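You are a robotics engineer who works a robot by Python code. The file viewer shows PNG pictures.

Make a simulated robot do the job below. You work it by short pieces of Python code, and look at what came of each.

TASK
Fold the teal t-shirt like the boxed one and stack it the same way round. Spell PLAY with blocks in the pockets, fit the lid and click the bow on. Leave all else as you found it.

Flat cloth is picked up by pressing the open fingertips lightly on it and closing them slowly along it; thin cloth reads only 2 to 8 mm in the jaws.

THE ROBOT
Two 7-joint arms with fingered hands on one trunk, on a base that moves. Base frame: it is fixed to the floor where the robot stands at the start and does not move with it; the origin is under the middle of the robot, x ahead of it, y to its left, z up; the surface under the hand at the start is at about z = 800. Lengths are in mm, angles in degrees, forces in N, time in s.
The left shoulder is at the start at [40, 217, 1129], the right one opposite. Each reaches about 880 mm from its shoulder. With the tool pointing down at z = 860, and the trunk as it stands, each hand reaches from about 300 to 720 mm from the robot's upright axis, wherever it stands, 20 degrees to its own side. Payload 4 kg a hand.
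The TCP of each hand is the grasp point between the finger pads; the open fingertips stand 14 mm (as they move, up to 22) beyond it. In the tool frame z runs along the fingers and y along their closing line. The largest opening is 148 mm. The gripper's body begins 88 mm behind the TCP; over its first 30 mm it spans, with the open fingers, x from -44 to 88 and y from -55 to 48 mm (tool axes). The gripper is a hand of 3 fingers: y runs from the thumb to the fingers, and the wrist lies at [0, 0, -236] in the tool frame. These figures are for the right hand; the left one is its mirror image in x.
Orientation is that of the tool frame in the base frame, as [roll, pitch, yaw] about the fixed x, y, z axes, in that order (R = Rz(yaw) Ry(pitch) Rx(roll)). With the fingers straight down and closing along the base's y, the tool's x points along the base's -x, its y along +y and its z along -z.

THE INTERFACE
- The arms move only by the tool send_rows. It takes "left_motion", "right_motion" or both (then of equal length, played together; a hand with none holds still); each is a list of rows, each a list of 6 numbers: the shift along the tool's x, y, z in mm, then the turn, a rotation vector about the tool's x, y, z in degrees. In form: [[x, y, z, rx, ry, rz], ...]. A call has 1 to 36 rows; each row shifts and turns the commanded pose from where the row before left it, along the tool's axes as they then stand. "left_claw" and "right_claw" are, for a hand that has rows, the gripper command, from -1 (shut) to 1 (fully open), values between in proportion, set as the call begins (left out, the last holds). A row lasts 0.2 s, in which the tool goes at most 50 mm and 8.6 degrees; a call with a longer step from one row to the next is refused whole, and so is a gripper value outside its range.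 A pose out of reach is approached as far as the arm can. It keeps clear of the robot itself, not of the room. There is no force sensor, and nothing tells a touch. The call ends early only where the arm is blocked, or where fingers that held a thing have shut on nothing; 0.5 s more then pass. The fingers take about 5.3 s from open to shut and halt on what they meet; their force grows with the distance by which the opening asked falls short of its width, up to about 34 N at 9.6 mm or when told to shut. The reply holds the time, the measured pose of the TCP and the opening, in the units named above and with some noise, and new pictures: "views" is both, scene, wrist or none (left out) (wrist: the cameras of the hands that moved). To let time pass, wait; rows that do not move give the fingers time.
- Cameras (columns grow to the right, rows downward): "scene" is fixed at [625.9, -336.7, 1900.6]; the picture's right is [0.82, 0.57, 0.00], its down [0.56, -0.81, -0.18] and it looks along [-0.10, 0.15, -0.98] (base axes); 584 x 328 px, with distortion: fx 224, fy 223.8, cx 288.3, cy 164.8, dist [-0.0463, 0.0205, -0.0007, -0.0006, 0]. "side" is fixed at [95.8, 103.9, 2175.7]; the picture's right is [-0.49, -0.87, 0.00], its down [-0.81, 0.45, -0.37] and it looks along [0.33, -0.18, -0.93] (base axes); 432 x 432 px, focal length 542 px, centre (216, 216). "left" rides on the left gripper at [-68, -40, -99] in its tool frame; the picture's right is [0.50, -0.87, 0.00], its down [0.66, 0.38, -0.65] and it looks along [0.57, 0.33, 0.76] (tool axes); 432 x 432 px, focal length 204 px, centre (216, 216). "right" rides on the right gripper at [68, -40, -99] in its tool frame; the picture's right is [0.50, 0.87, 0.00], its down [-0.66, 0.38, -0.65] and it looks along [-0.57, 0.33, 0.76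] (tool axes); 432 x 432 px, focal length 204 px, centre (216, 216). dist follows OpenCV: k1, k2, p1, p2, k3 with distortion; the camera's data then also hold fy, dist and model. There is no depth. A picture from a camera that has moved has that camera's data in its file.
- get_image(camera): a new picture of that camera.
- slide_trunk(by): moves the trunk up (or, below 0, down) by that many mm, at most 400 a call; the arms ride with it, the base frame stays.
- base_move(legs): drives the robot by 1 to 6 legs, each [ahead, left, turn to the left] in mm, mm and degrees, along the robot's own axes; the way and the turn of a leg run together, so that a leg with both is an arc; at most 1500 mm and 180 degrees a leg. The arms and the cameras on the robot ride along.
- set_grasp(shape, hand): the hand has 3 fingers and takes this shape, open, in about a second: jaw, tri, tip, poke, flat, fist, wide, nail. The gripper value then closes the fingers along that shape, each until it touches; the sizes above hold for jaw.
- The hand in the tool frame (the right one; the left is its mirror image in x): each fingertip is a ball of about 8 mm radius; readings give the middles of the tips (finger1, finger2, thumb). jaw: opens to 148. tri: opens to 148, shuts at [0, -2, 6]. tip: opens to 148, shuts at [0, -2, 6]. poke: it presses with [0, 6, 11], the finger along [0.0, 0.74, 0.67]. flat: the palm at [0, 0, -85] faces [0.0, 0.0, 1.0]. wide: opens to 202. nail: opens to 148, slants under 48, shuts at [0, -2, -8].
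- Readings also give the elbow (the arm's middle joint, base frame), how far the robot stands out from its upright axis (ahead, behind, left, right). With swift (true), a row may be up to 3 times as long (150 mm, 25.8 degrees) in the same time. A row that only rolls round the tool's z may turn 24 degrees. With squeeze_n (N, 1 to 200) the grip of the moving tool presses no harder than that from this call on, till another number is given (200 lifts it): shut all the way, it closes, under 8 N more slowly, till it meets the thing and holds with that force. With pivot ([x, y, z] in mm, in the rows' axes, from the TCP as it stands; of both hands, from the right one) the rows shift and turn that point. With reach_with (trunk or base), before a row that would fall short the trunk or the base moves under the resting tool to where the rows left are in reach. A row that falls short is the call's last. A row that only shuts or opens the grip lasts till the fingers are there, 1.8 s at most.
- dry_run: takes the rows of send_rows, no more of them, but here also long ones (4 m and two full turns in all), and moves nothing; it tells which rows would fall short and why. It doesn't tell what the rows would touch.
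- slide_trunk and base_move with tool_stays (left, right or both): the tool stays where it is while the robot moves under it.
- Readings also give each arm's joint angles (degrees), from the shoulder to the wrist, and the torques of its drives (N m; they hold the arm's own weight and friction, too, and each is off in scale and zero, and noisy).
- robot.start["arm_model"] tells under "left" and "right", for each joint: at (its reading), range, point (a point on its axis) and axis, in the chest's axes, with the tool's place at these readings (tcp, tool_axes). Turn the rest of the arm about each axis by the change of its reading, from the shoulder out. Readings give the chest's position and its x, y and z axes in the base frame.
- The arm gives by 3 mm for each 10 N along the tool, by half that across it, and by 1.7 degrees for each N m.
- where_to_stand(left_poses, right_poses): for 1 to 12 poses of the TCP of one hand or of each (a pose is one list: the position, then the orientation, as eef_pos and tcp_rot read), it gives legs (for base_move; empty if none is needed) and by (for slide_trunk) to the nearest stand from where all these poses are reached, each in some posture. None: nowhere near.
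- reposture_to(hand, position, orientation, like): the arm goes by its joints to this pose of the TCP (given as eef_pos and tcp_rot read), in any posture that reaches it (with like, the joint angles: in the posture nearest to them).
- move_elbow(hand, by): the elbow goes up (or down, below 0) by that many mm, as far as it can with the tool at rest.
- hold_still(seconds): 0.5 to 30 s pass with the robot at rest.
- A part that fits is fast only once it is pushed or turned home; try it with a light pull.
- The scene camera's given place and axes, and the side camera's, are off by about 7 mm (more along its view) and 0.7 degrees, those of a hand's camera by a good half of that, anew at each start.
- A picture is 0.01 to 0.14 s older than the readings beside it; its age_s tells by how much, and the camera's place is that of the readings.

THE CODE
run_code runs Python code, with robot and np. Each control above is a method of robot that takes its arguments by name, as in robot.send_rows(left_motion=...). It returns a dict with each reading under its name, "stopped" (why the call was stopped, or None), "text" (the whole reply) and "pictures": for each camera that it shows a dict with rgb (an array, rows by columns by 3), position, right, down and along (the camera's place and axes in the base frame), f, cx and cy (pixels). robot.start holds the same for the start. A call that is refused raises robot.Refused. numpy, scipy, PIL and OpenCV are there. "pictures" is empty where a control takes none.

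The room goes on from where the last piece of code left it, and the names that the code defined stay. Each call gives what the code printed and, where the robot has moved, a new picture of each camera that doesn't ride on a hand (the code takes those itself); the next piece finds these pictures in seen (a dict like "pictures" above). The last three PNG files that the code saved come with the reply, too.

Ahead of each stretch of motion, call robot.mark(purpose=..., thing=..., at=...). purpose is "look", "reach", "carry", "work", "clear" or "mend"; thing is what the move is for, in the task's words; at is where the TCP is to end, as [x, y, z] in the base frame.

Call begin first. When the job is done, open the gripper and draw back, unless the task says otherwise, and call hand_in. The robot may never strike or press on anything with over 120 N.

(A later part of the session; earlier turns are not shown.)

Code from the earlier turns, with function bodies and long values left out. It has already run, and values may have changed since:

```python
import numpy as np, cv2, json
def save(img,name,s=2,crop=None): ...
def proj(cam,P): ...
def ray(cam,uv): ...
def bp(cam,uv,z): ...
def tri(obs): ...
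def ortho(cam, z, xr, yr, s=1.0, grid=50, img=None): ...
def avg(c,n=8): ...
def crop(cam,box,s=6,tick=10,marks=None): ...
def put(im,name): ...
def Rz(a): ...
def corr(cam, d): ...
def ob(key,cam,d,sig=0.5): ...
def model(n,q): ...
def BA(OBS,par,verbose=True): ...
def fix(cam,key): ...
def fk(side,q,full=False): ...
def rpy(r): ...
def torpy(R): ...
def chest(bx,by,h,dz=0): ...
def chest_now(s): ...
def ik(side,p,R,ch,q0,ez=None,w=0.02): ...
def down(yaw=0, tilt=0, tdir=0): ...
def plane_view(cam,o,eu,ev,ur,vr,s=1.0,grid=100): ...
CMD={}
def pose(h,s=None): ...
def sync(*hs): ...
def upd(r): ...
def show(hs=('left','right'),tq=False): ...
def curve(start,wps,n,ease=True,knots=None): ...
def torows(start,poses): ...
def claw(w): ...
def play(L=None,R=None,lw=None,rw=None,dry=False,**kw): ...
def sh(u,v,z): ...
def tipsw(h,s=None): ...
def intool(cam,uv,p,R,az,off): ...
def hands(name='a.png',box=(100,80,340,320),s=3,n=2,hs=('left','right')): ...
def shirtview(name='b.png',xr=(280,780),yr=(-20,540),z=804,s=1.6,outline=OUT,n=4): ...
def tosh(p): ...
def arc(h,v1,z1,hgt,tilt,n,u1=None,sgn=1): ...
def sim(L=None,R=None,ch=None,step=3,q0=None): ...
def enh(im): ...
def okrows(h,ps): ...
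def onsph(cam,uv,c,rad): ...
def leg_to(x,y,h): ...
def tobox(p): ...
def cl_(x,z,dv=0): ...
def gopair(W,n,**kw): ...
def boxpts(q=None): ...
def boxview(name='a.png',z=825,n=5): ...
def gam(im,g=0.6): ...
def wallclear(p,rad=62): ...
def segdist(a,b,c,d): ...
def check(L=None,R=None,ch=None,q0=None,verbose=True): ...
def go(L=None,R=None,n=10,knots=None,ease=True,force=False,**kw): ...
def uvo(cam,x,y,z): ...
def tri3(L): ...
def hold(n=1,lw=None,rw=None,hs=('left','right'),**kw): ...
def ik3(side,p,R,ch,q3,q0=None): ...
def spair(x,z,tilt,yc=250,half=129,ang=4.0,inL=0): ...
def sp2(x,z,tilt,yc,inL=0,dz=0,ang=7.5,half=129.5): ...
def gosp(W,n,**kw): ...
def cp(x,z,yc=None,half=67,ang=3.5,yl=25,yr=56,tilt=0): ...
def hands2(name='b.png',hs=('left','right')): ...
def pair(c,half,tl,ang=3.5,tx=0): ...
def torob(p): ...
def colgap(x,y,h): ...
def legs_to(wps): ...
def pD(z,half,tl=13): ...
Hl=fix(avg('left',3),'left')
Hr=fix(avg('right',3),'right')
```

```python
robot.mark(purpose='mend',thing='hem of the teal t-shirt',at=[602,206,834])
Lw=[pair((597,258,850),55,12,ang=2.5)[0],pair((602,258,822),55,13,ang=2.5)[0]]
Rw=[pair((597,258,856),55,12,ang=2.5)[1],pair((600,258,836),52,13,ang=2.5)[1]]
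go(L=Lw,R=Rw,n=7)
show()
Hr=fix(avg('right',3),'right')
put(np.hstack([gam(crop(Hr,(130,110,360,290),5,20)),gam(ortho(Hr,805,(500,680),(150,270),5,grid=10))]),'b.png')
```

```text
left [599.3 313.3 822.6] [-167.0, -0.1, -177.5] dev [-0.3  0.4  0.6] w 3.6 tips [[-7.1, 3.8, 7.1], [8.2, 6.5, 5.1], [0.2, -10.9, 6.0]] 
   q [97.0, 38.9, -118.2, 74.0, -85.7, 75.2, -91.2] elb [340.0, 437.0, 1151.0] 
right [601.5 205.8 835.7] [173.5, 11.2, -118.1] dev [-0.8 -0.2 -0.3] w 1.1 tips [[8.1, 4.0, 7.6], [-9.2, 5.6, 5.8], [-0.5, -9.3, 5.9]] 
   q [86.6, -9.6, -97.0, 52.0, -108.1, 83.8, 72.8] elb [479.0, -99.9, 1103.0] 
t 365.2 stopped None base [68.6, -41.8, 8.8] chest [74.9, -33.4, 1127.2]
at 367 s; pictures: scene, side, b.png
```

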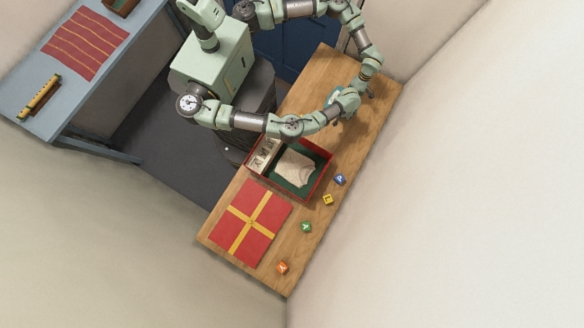

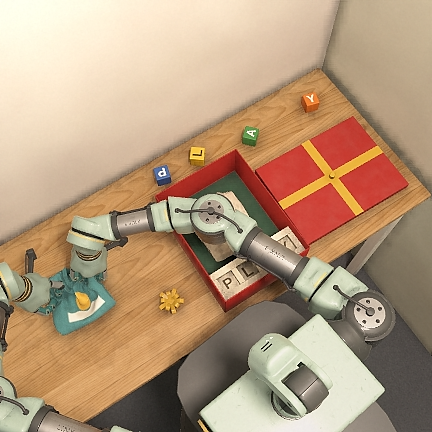

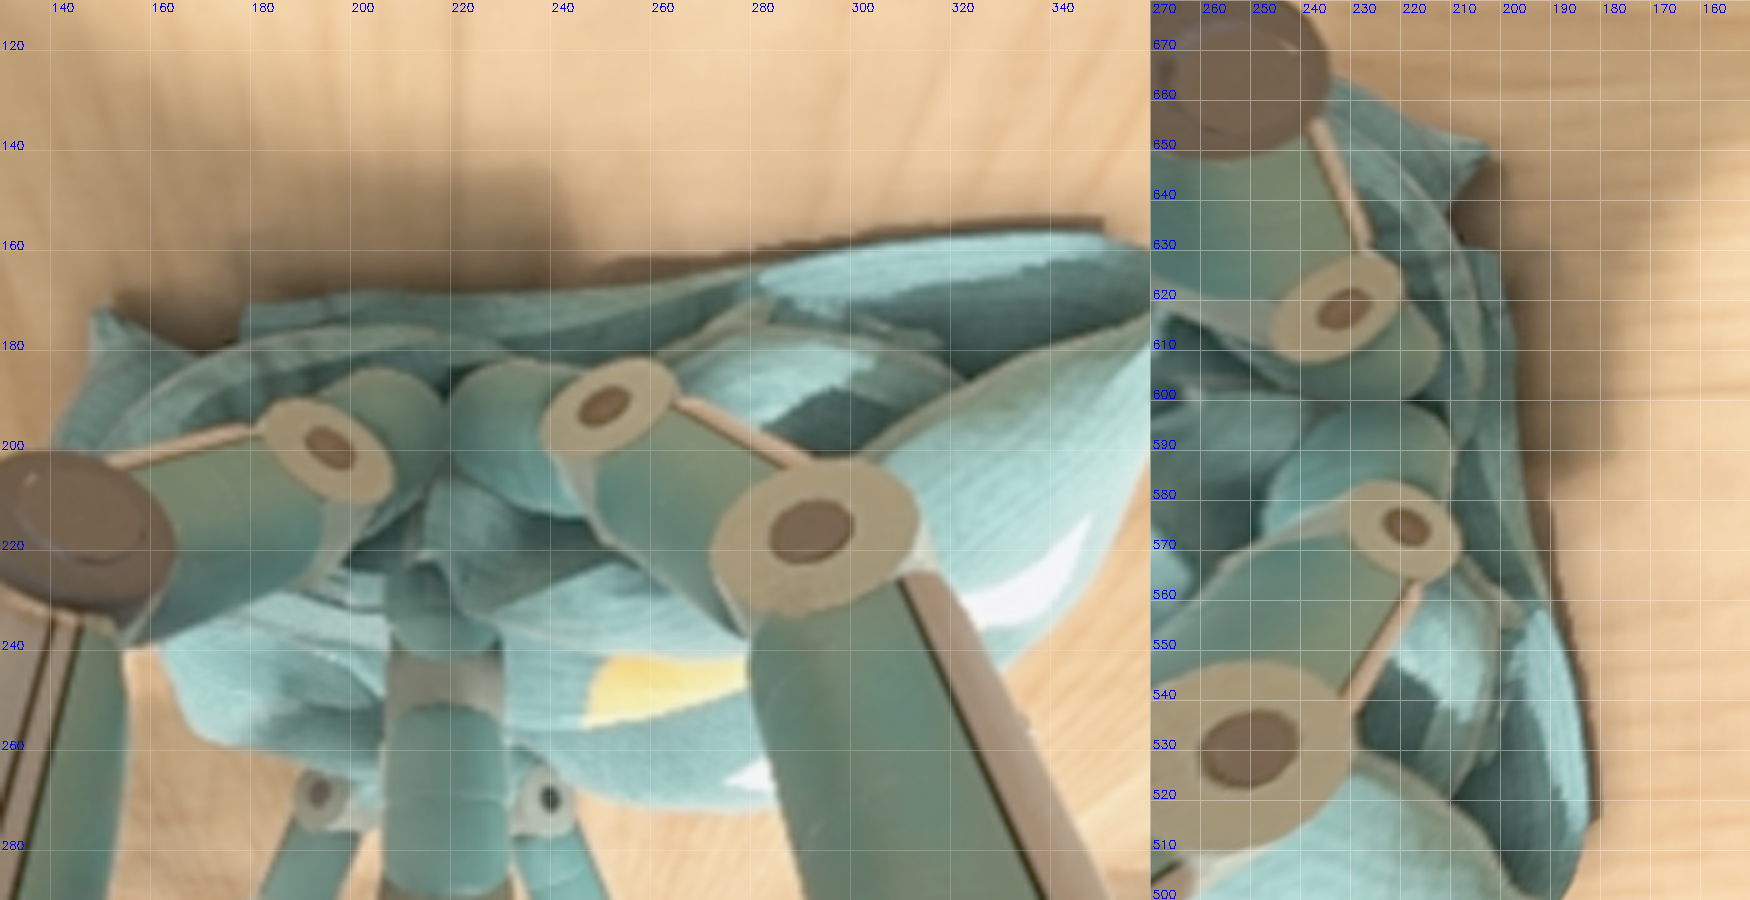

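```python
Rr=down(65,13,275); Ll=(CMD['left'][0],down(2.5,17,92.5))
robot.mark(purpose='mend',thing='hem of the teal t-shirt',at=[601,217,821])
go(L=[Ll],R=[((601.5,214,826),Rr)],n=3)
play(R=[((601.4,215,826),Rr),((601.2,216,826),Rr),((601,217,825.6),Rr),((601,217,825.3),Rr),((601,217,825),Rr),((601,217,825),Rr),((601,217,825),Rr)],rw=38)
hold(1,rw=38,hs=('right',))
show(); print(tipsw('right'))
Hr=fix(avg('right',3),'right')
put(np.hstack([gam(crop(Hr,(130,110,360,290),5,20)),gam(ortho(Hr,805,(500,680),(150,270),5,grid=10))]),'b.png')
pl,pr=hands2('a.png')
```

```text
left [599.4 313.7 822.3] [-162.9, 0.2, -177.5] dev [-0.2  0.8  0.3] w 3.6 tips [[-7.1, 3.8, 7.1], [8.2, 6.5, 5.1], [0.2, -10.9, 6.0]] 
   q [95.3, 40.4, -116.0, 72.5, -82.7, 75.2, -95.2] elb [334.0, 443.0, 1142.0] 
right [600.5 217.  825. ] [173.6, 11.4, -115.6] dev [-0.5  0.   0. ] w 22.5 tips [[15.7, 8.4, 5.1], [-14.4, 9.2, 5.1], [0.1, -17.7, 6.1]] 
   q [85.3, -12.3, -97.3, 47.2, -107.4, 83.3, 68.2] elb [471.0, -84.0, 1095.0] 
t 370.9 stopped None base [68.6, -41.8, 8.8] chest [74.8, -33.3, 1127.2]
[[586.16210481 207.70962609 817.84641949]
 [598.18671128 234.64686159 823.88332126]
 [616.39361712 211.03740853 817.10377066]]
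at 371 s; pictures: scene, side, b.png, a.png
```

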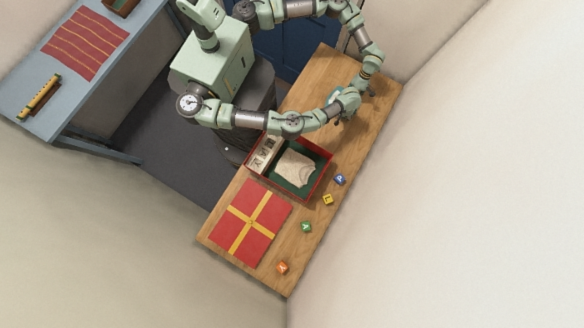

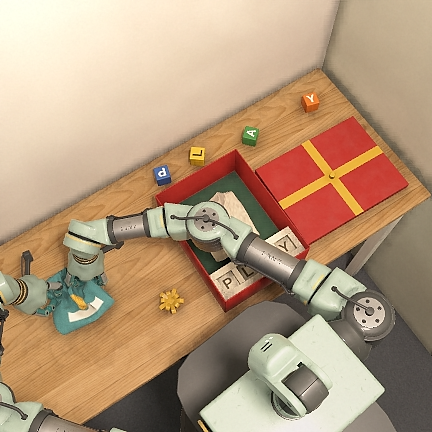

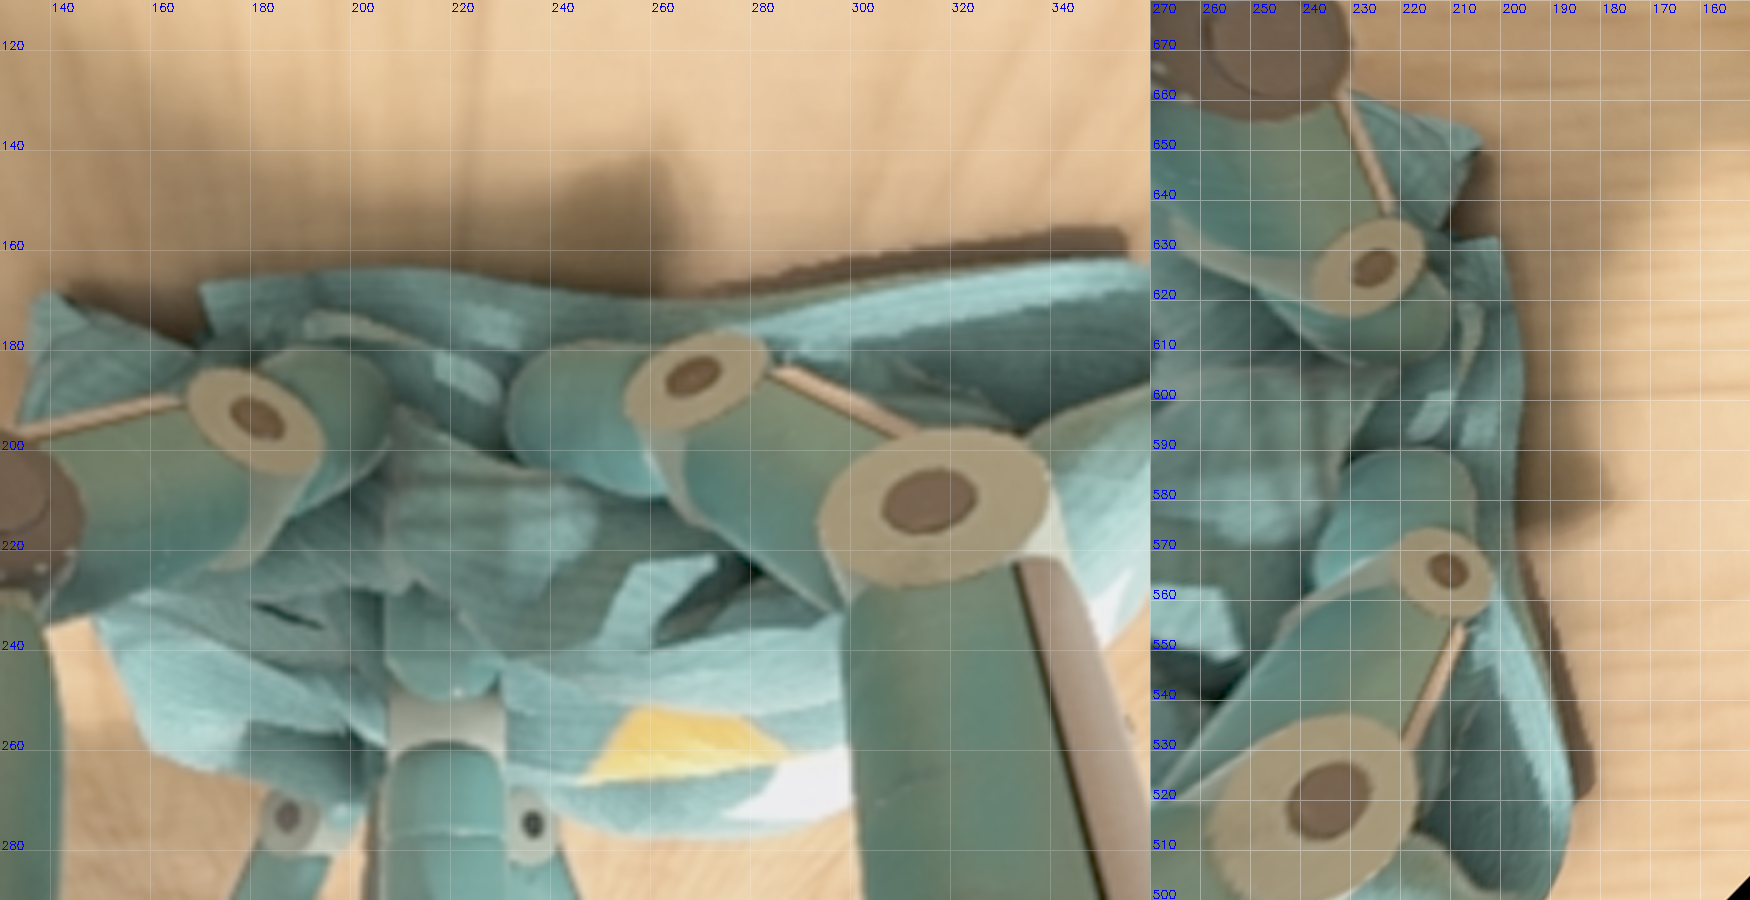

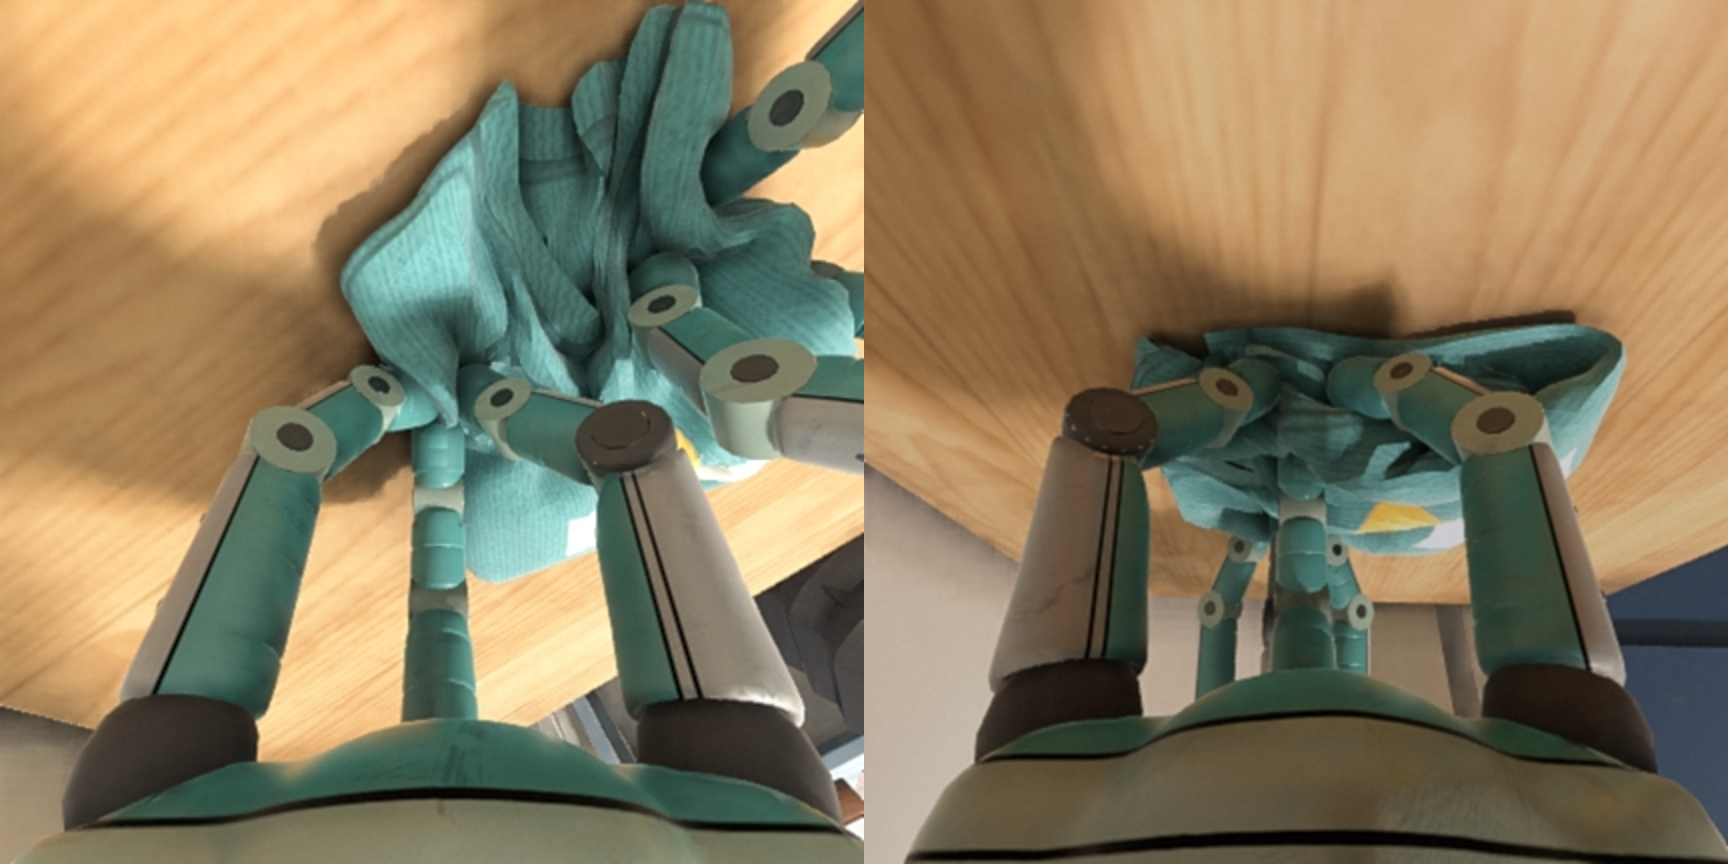

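```python
hold(3,rw=38,hs=('right',))
show(tq=True); print(tipsw('right'))
Hr=fix(avg('right',3),'right')
put(np.hstack([gam(crop(Hr,(130,110,360,290),5,20)),gam(ortho(Hr,805,(500,680),(150,270),5,grid=10))]),'b.png')
```

```text
left [599.4 313.7 822.3] [-162.9, 0.2, -177.5] dev [-0.2  0.8  0.3] w 3.6 tips [[-7.1, 3.8, 7.1], [8.2, 6.5, 5.1], [0.2, -10.9, 6.0]] 
   q [95.3, 40.4, -116.0, 72.5, -82.7, 75.2, -95.2] elb [334.0, 443.0, 1142.0] [15.98, -1.48, 3.26, 0.04, 0.55, -0.3, -0.23]
right [600.5 216.9 825. ] [173.6, 11.4, -115.6] dev [-0.5 -0.1  0. ] w 22.5 tips [[15.7, 8.4, 5.1], [-14.4, 9.2, 5.1], [0.1, -17.7, 6.1]] 
   q [85.3, -12.2, -97.3, 47.2, -107.4, 83.3, 68.2] elb [471.0, -84.0, 1095.0] [18.51, -0.74, 4.78, 0.44, 0.23, -0.08, 0.04]
t 371.8 stopped None base [68.6, -41.8, 8.8] chest [74.8, -33.3, 1127.2]
[[586.16210481 207.60962609 817.84641949]
 [598.18671128 234.54686159 823.88332126]
 [616.39361712 210.93740853 817.10377066]]
at 372 s; pictures: scene, side, b.png
```

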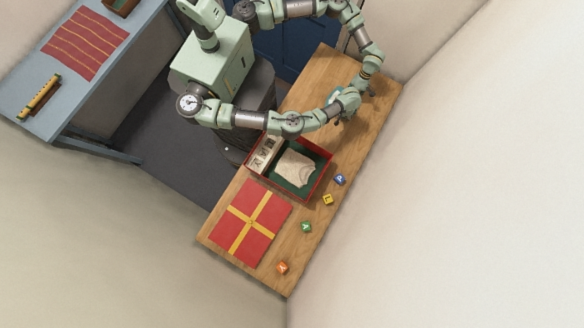

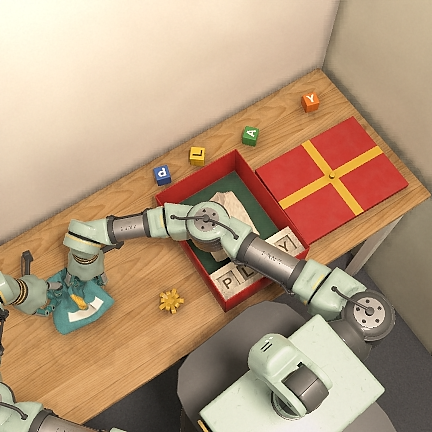

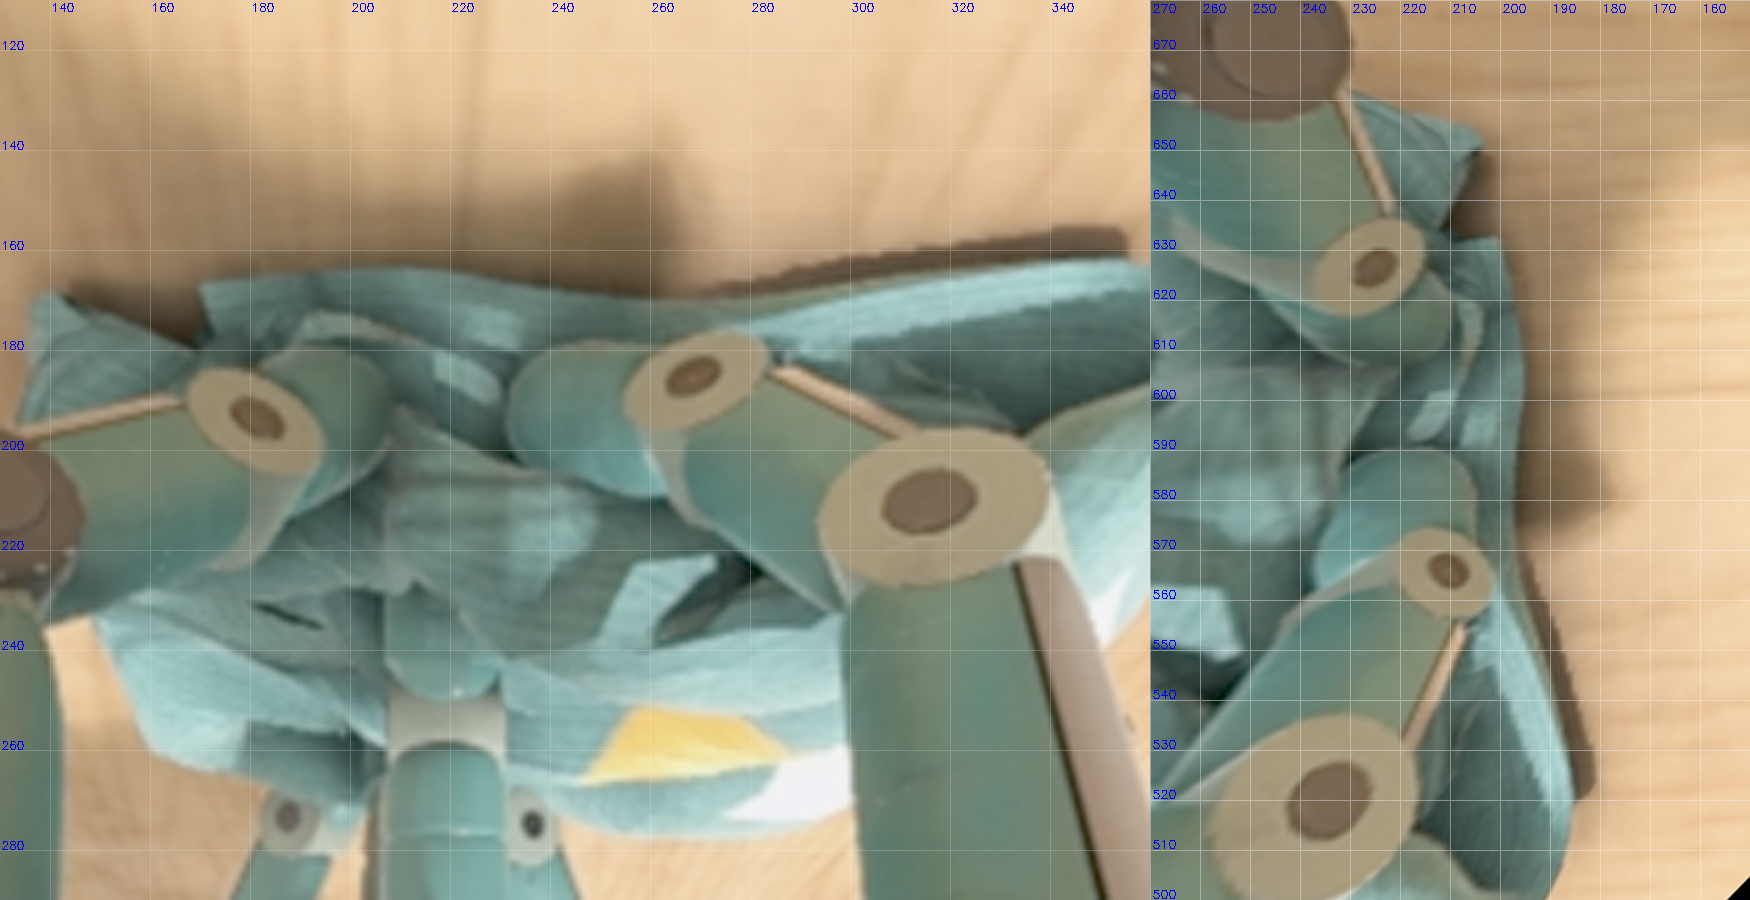

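```python
robot.mark(purpose='mend',thing='hem of the teal t-shirt',at=[602,214,827])
go(L=[(CMD['left'][0]+[0,10,2],down(2.5,17,92.5))],R=[((602,214,828),Rr)],n=4,rw=42)
hold(1,rw=42,hs=('right',))
show(tq=True); print(tipsw('right'))
Hr=fix(avg('right',3),'right')
put(np.hstack([gam(crop(Hr,(130,110,360,290),5,20)),gam(ortho(Hr,805,(500,680),(150,270),5,grid=10))]),'b.png')
```

```text
left [599.2 323.5 824.4] [-162.9, 0.2, -177.5] dev [-0.4  0.6  0.4] w 3.6 tips [[-7.1, 3.8, 7.1], [8.2, 5.6, 5.7], [0.2, -10.9, 6.0]] 
   q [95.4, 40.9, -116.0, 71.4, -82.5, 76.1, -97.1] elb [331.0, 446.0, 1143.0] [17.11, -1.21, 4.49, -0.66, 0.41, -0.18, -0.22]
right [601.6 213.9 827.2] [173.6, 11.4, -115.6] dev [-0.4 -0.1 -0.8] w 27.7 tips [[16.5, 9.2, 4.8], [-17.7, 9.8, 4.5], [0.5, -21.7, 5.6]] 
   q [85.6, -11.6, -97.2, 48.2, -107.4, 83.4, 68.5] elb [473.0, -88.0, 1097.0] [18.74, -0.88, 4.85, 0.61, 0.24, -0.12, 0.02]
t 374.3 stopped None base [68.6, -41.8, 8.8] chest [75.1, -33.3, 1127.2]
[[586.20336616 204.16242018 820.26795805]
 [600.1504161  234.57472468 827.38564958]
 [620.95494838 205.83304606 819.27470963]]
at 376 s; pictures: scene, side, b.png
```

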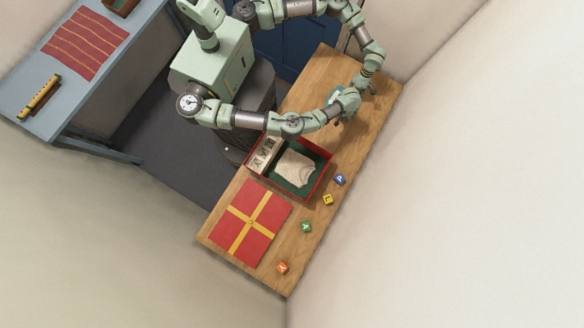

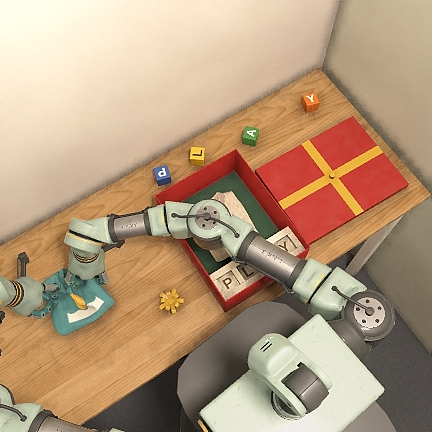

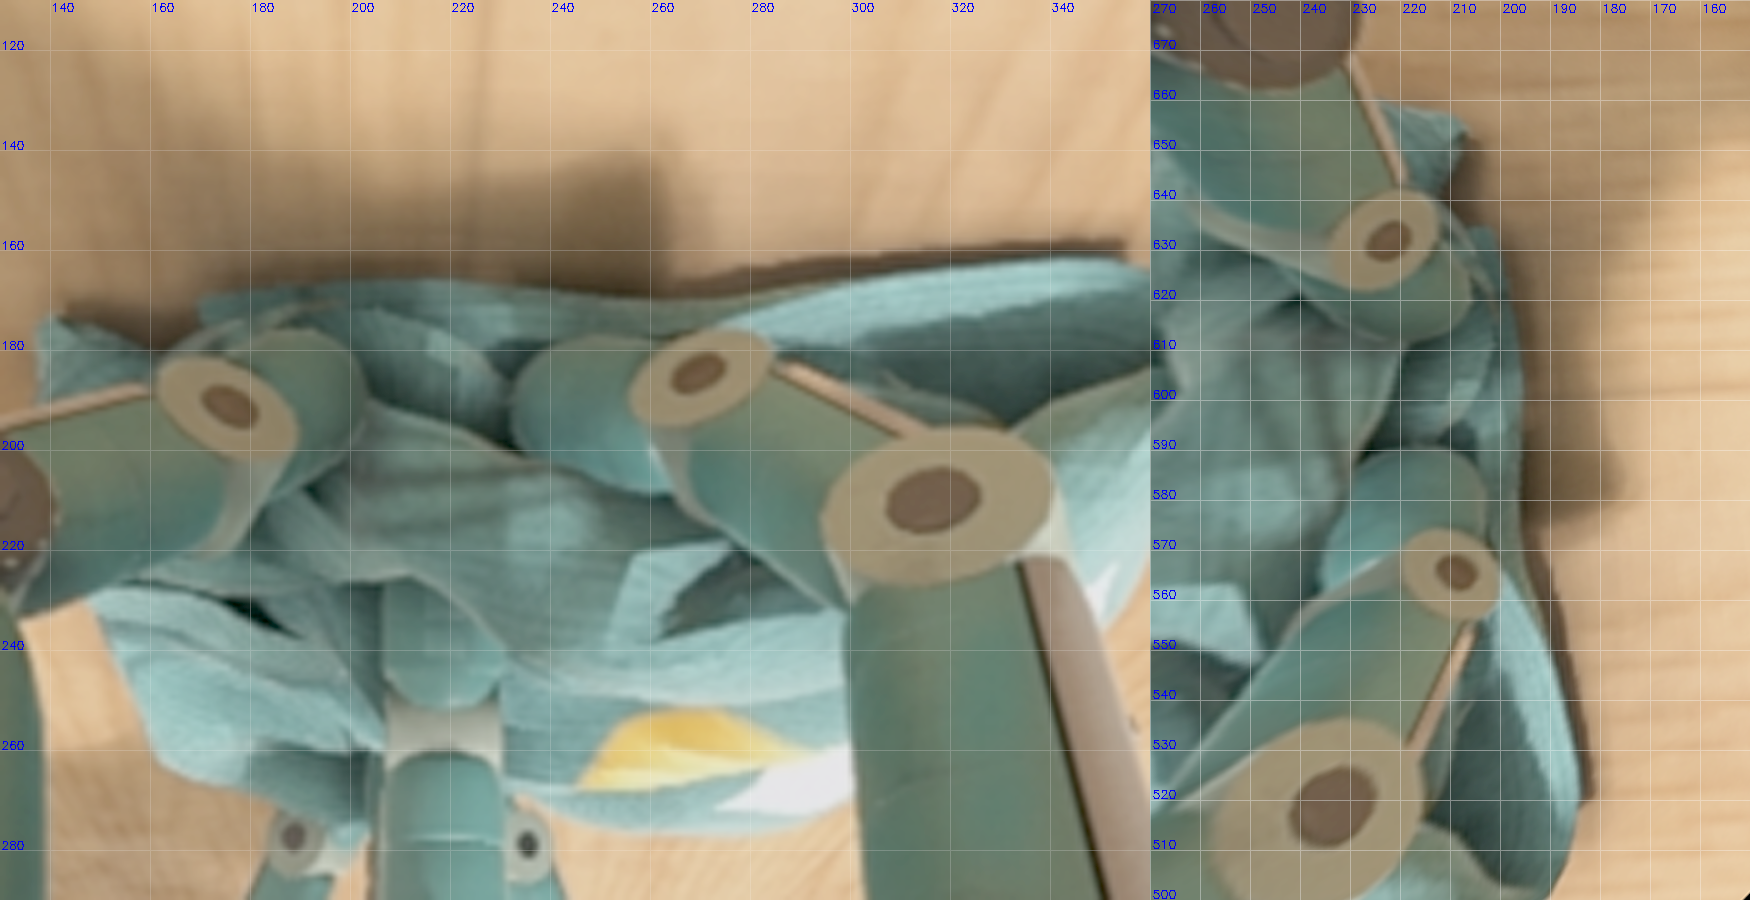

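```python
robot.mark(purpose='mend',thing='hem of the teal t-shirt',at=[602,215,839])
go(R=[((602,215,839),Rr)],n=3,rw=44)
hold(1,rw=44,hs=('right',))
show(('right',)); print(tipsw('right'))
Hr=fix(avg('right',3),'right')
put(np.hstack([gam(crop(Hr,(130,110,360,290),5,20)),gam(ortho(Hr,805,(500,680),(150,270),5,grid=10))]),'b.png')
pl,pr=hands2('a.png')
```

```text
right [601.5 215.1 838.5] [173.6, 11.4, -115.6] dev [-0.5  0.1 -0.5] w 45.4 tips [[25.9, 14.3, 5.8], [-27.2, 15.4, 5.0], [0.3, -30.3, 6.4]] 
   q [86.7, -11.6, -97.0, 48.5, -107.1, 84.4, 68.4] elb [474.0, -88.0, 1104.0] 
t 377.5 stopped None base [68.6, -41.8, 8.8] chest [75.1, -33.3, 1127.2]
[[577.48700283 199.36631549 829.29309289]
 [598.99432025 246.57909218 840.68822406]
 [628.71643487 203.86820034 828.89519134]]
at 379 s; pictures: scene, side, b.png, a.png
```

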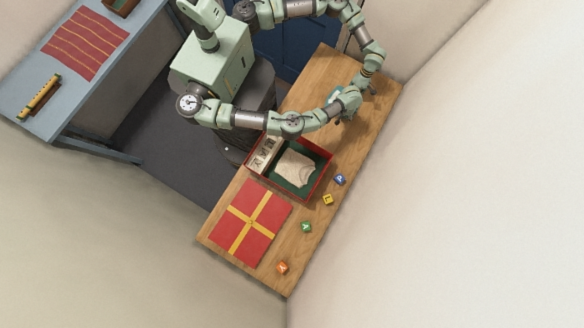

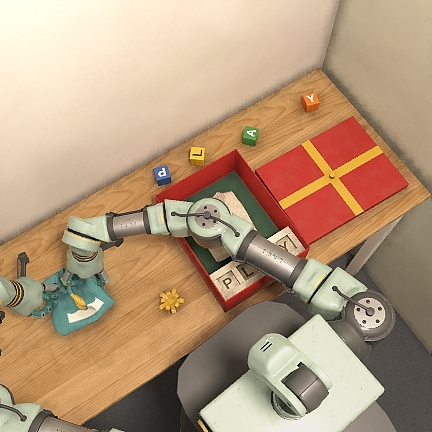

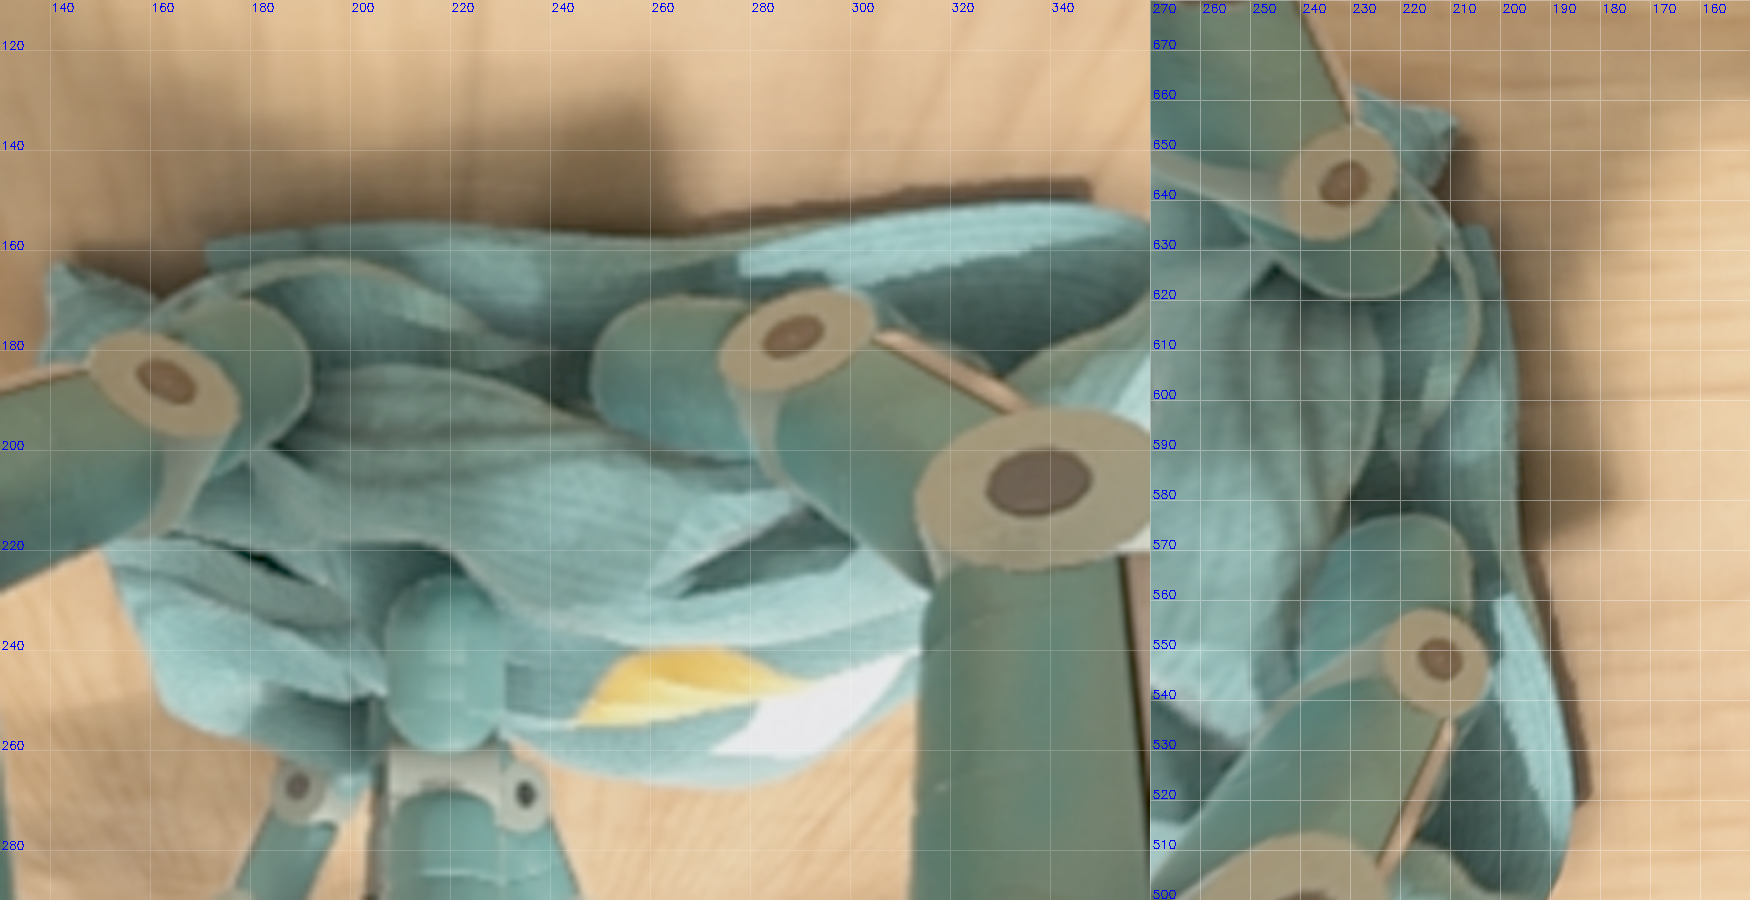

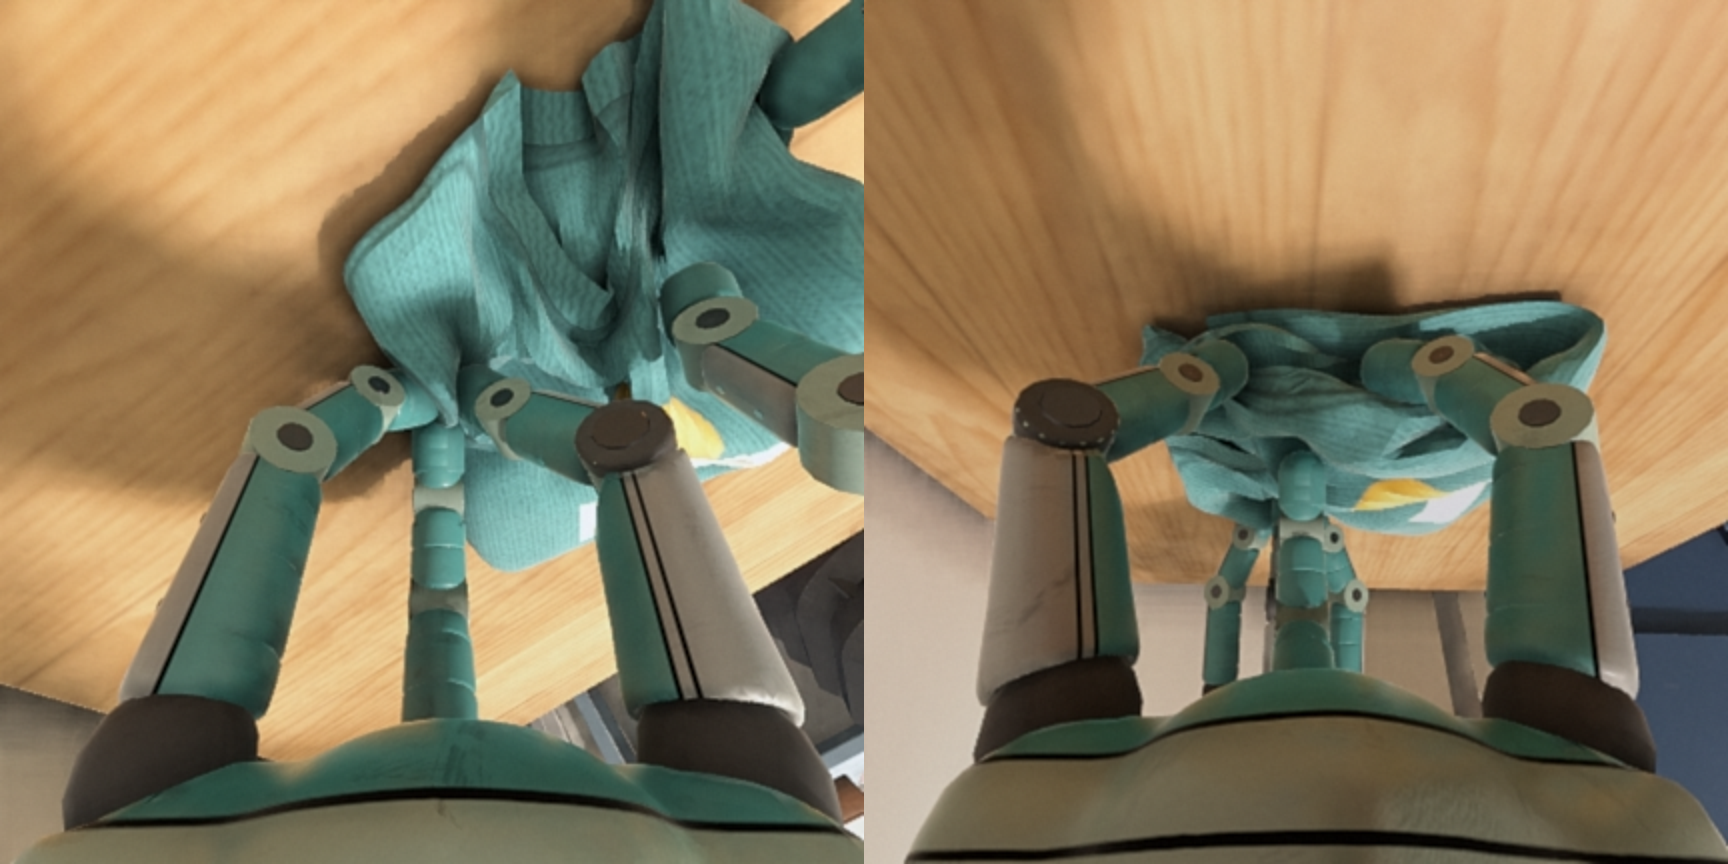

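```python
robot.mark(purpose='mend',thing='hem of the teal t-shirt',at=[601,215,818])
go(R=[((601,218,820),Rr)],n=4,rw=44)
show(('right',)); print(tipsw('right'))
H0=fix(avg('right',2),'right')
play(R=[((601,217.5,819),Rr),((601,217,818.3),Rr),((601,216.5,818),Rr),((601,216,817.7),Rr),((601,215.5,817.5),Rr),((601,215,817.5),Rr),((601,215,817.5),Rr),((601,215,817.7),Rr),((601,215,818),Rr)],rw=0,squeeze_n=20)
show(('right',)); print(tipsw('right'))
Hr=fix(avg('right',3),'right')
put(np.hstack([gam(crop(H0,(130,130,330,290),4,20)),gam(crop(Hr,(130,130,330,290),4,20))]),'b.png')
pl,pr=hands2('a.png')
```

```text
right [600.5 217.7 821.5] [173.8, 11.5, -115.5] dev [-0.5 -0.3  1.5] w 43.7 tips [[25.9, 14.3, 5.8], [-26.0, 15.8, 5.6], [-0.4, -28.7, 4.3]] 
   q [84.9, -12.6, -97.5, 46.7, -107.5, 82.9, 68.1] elb [470.0, -83.0, 1093.0] 
t 380.4 stopped None base [68.6, -41.8, 8.8] chest [74.4, -33.7, 1127.3]
[[576.53910228 201.94198892 812.19943726]
 [597.07664199 248.41351507 822.90021853]
 [626.63522053 207.29731814 814.35336039]]
right [600.6 215.7 819.3] [173.7, 11.6, -115.5] dev [-0.4  0.7  1.3] w 7.7 tips [[8.6, 6.2, 6.7], [-9.8, 4.9, 6.8], [0.1, -9.7, 4.4]] 
   q [84.7, -12.0, -97.5, 47.5, -107.6, 82.5, 68.5] elb [471.0, -86.0, 1092.0] 
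t 382.7 stopped None base [68.6, -41.8, 8.8] chest [74.6, -33.5, 1127.2]
[[591.26498817 212.15104037 811.71366758]
 [600.2019235  227.91177352 815.17639445]
 [609.29497154 212.65562566 813.95310794]]
at 384 s; pictures: scene, side, b.png, a.png
```

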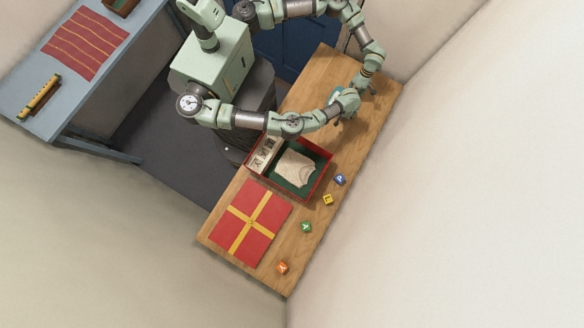

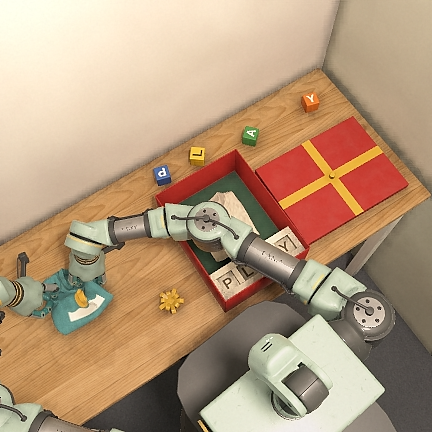

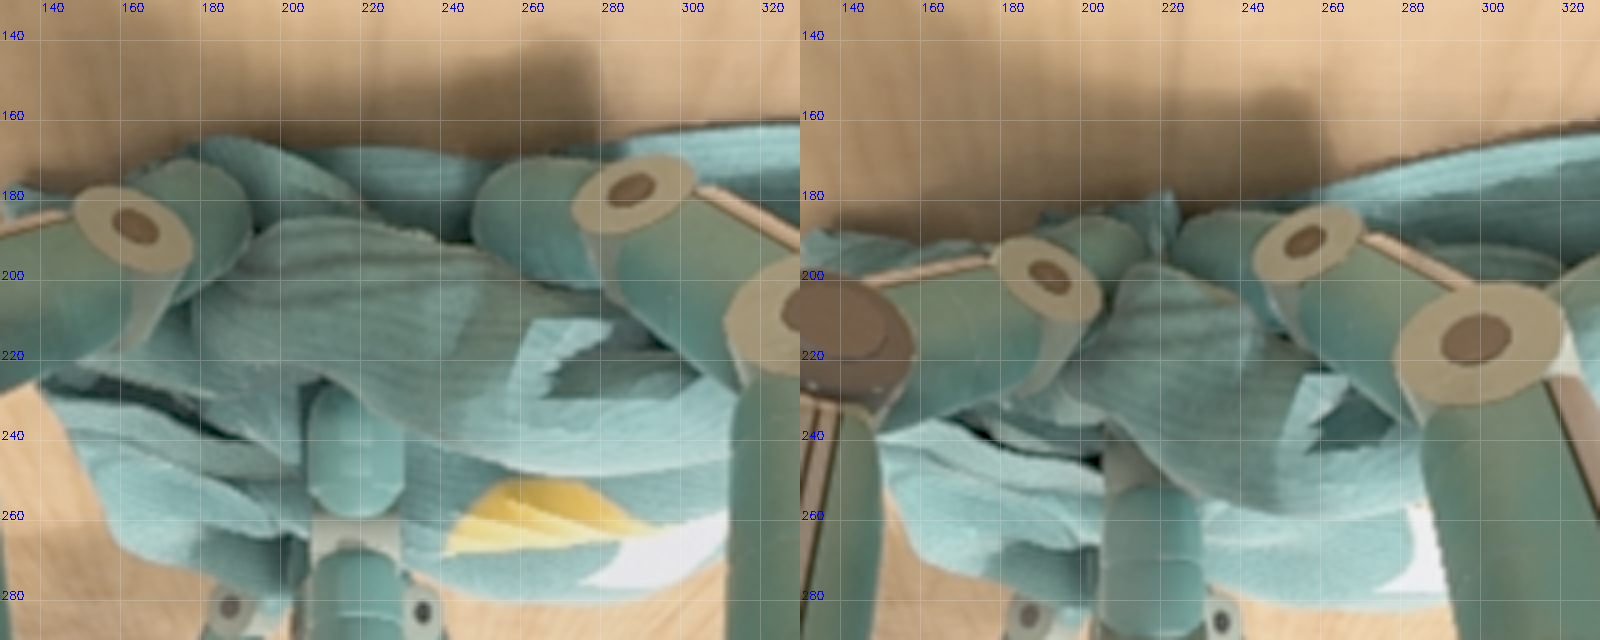

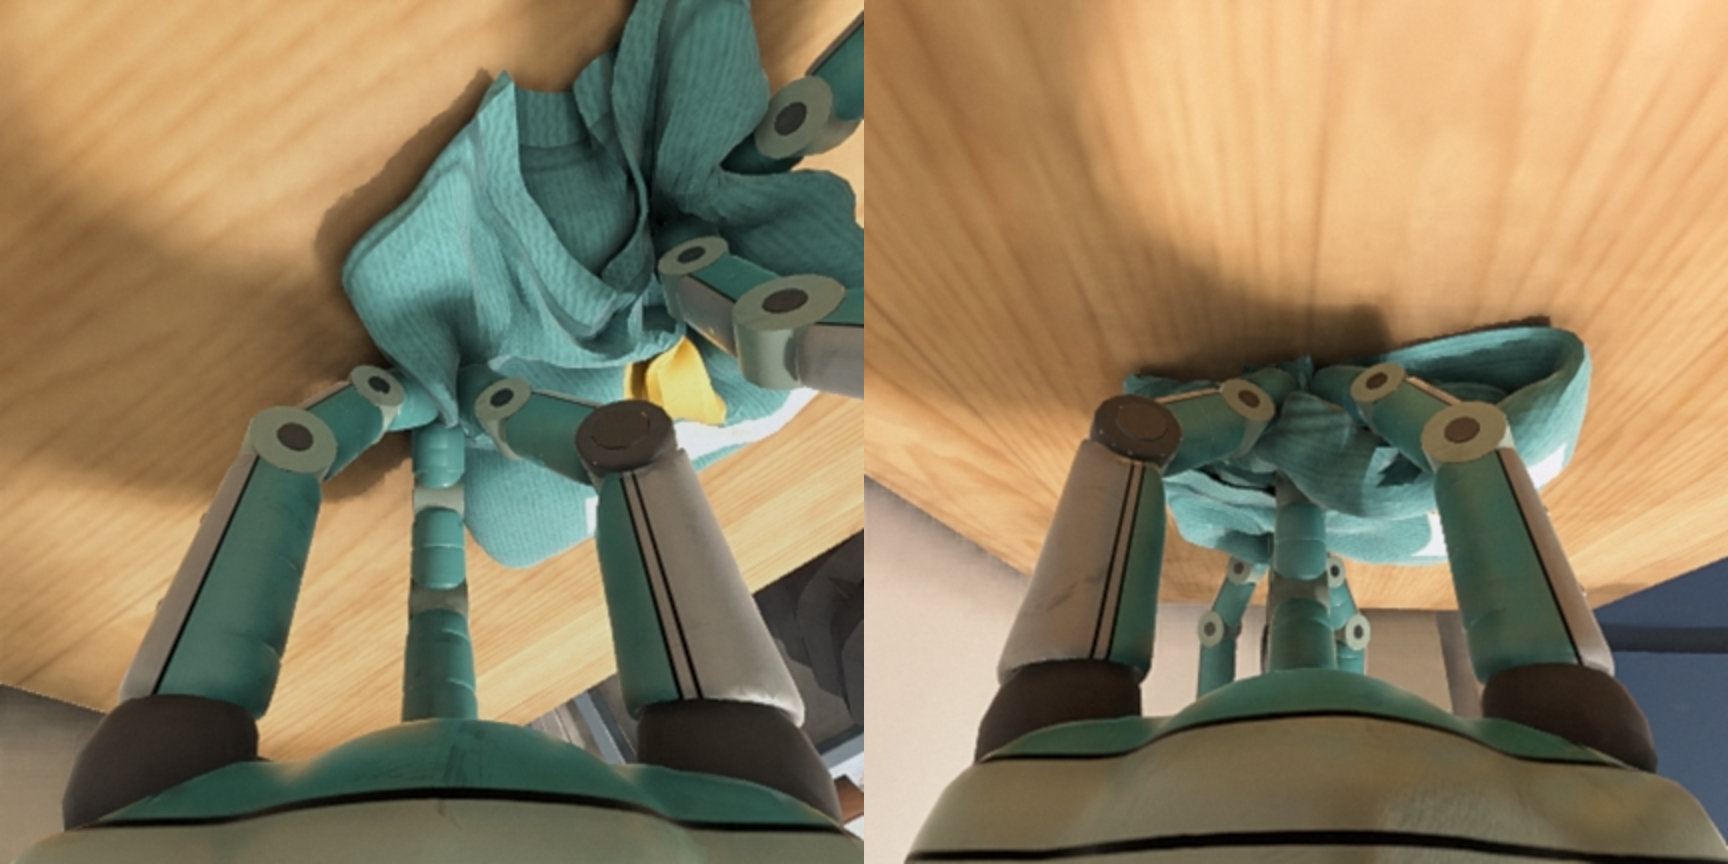

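```python
def hp(c,half=52,tl=14,tr=13,ang=1.0,rot=0):
    c=np.array(c,float); n=Rz(ang+rot)@[0,1,0]
    return (c+half*n,down(2.5+rot,tl,92.5+rot)),(c-half*n,down(65+rot,tr,275+rot))
robot.mark(purpose='carry',thing='folded teal t-shirt',at=[586,216,885])
gosp([hp((598,268,845),52,16),hp((585,268,885),52,14)],6)
show()
pl,pr=hands2('a.png')
```

```text
left [583.4 320.7 885. ] [-165.7, 0.0, -177.5] dev [-0.7  0.7  0. ] w 3.5 tips [[-7.1, 3.8, 7.1], [8.2, 5.6, 5.7], [0.2, -10.9, 6.0]] 
   q [105.2, 42.7, -119.6, 79.5, -84.2, 80.2, -92.1] elb [316.0, 453.0, 1189.0] 
right [584.7 216.6 883.9] [173.6, 11.4, -115.5] dev [-1.2  0.6 -1.1] w 7.4 tips [[8.7, 4.7, 6.0], [-9.8, 4.9, 6.8], [0.1, -9.7, 4.4]] 
   q [91.7, -9.8, -95.9, 55.8, -106.4, 87.2, 72.9] elb [479.0, -98.0, 1135.0] 
t 386.2 stopped None base [68.6, -41.8, 8.8] chest [75.1, -33.2, 1127.1]
at 386 s; pictures: scene, side, a.png
```

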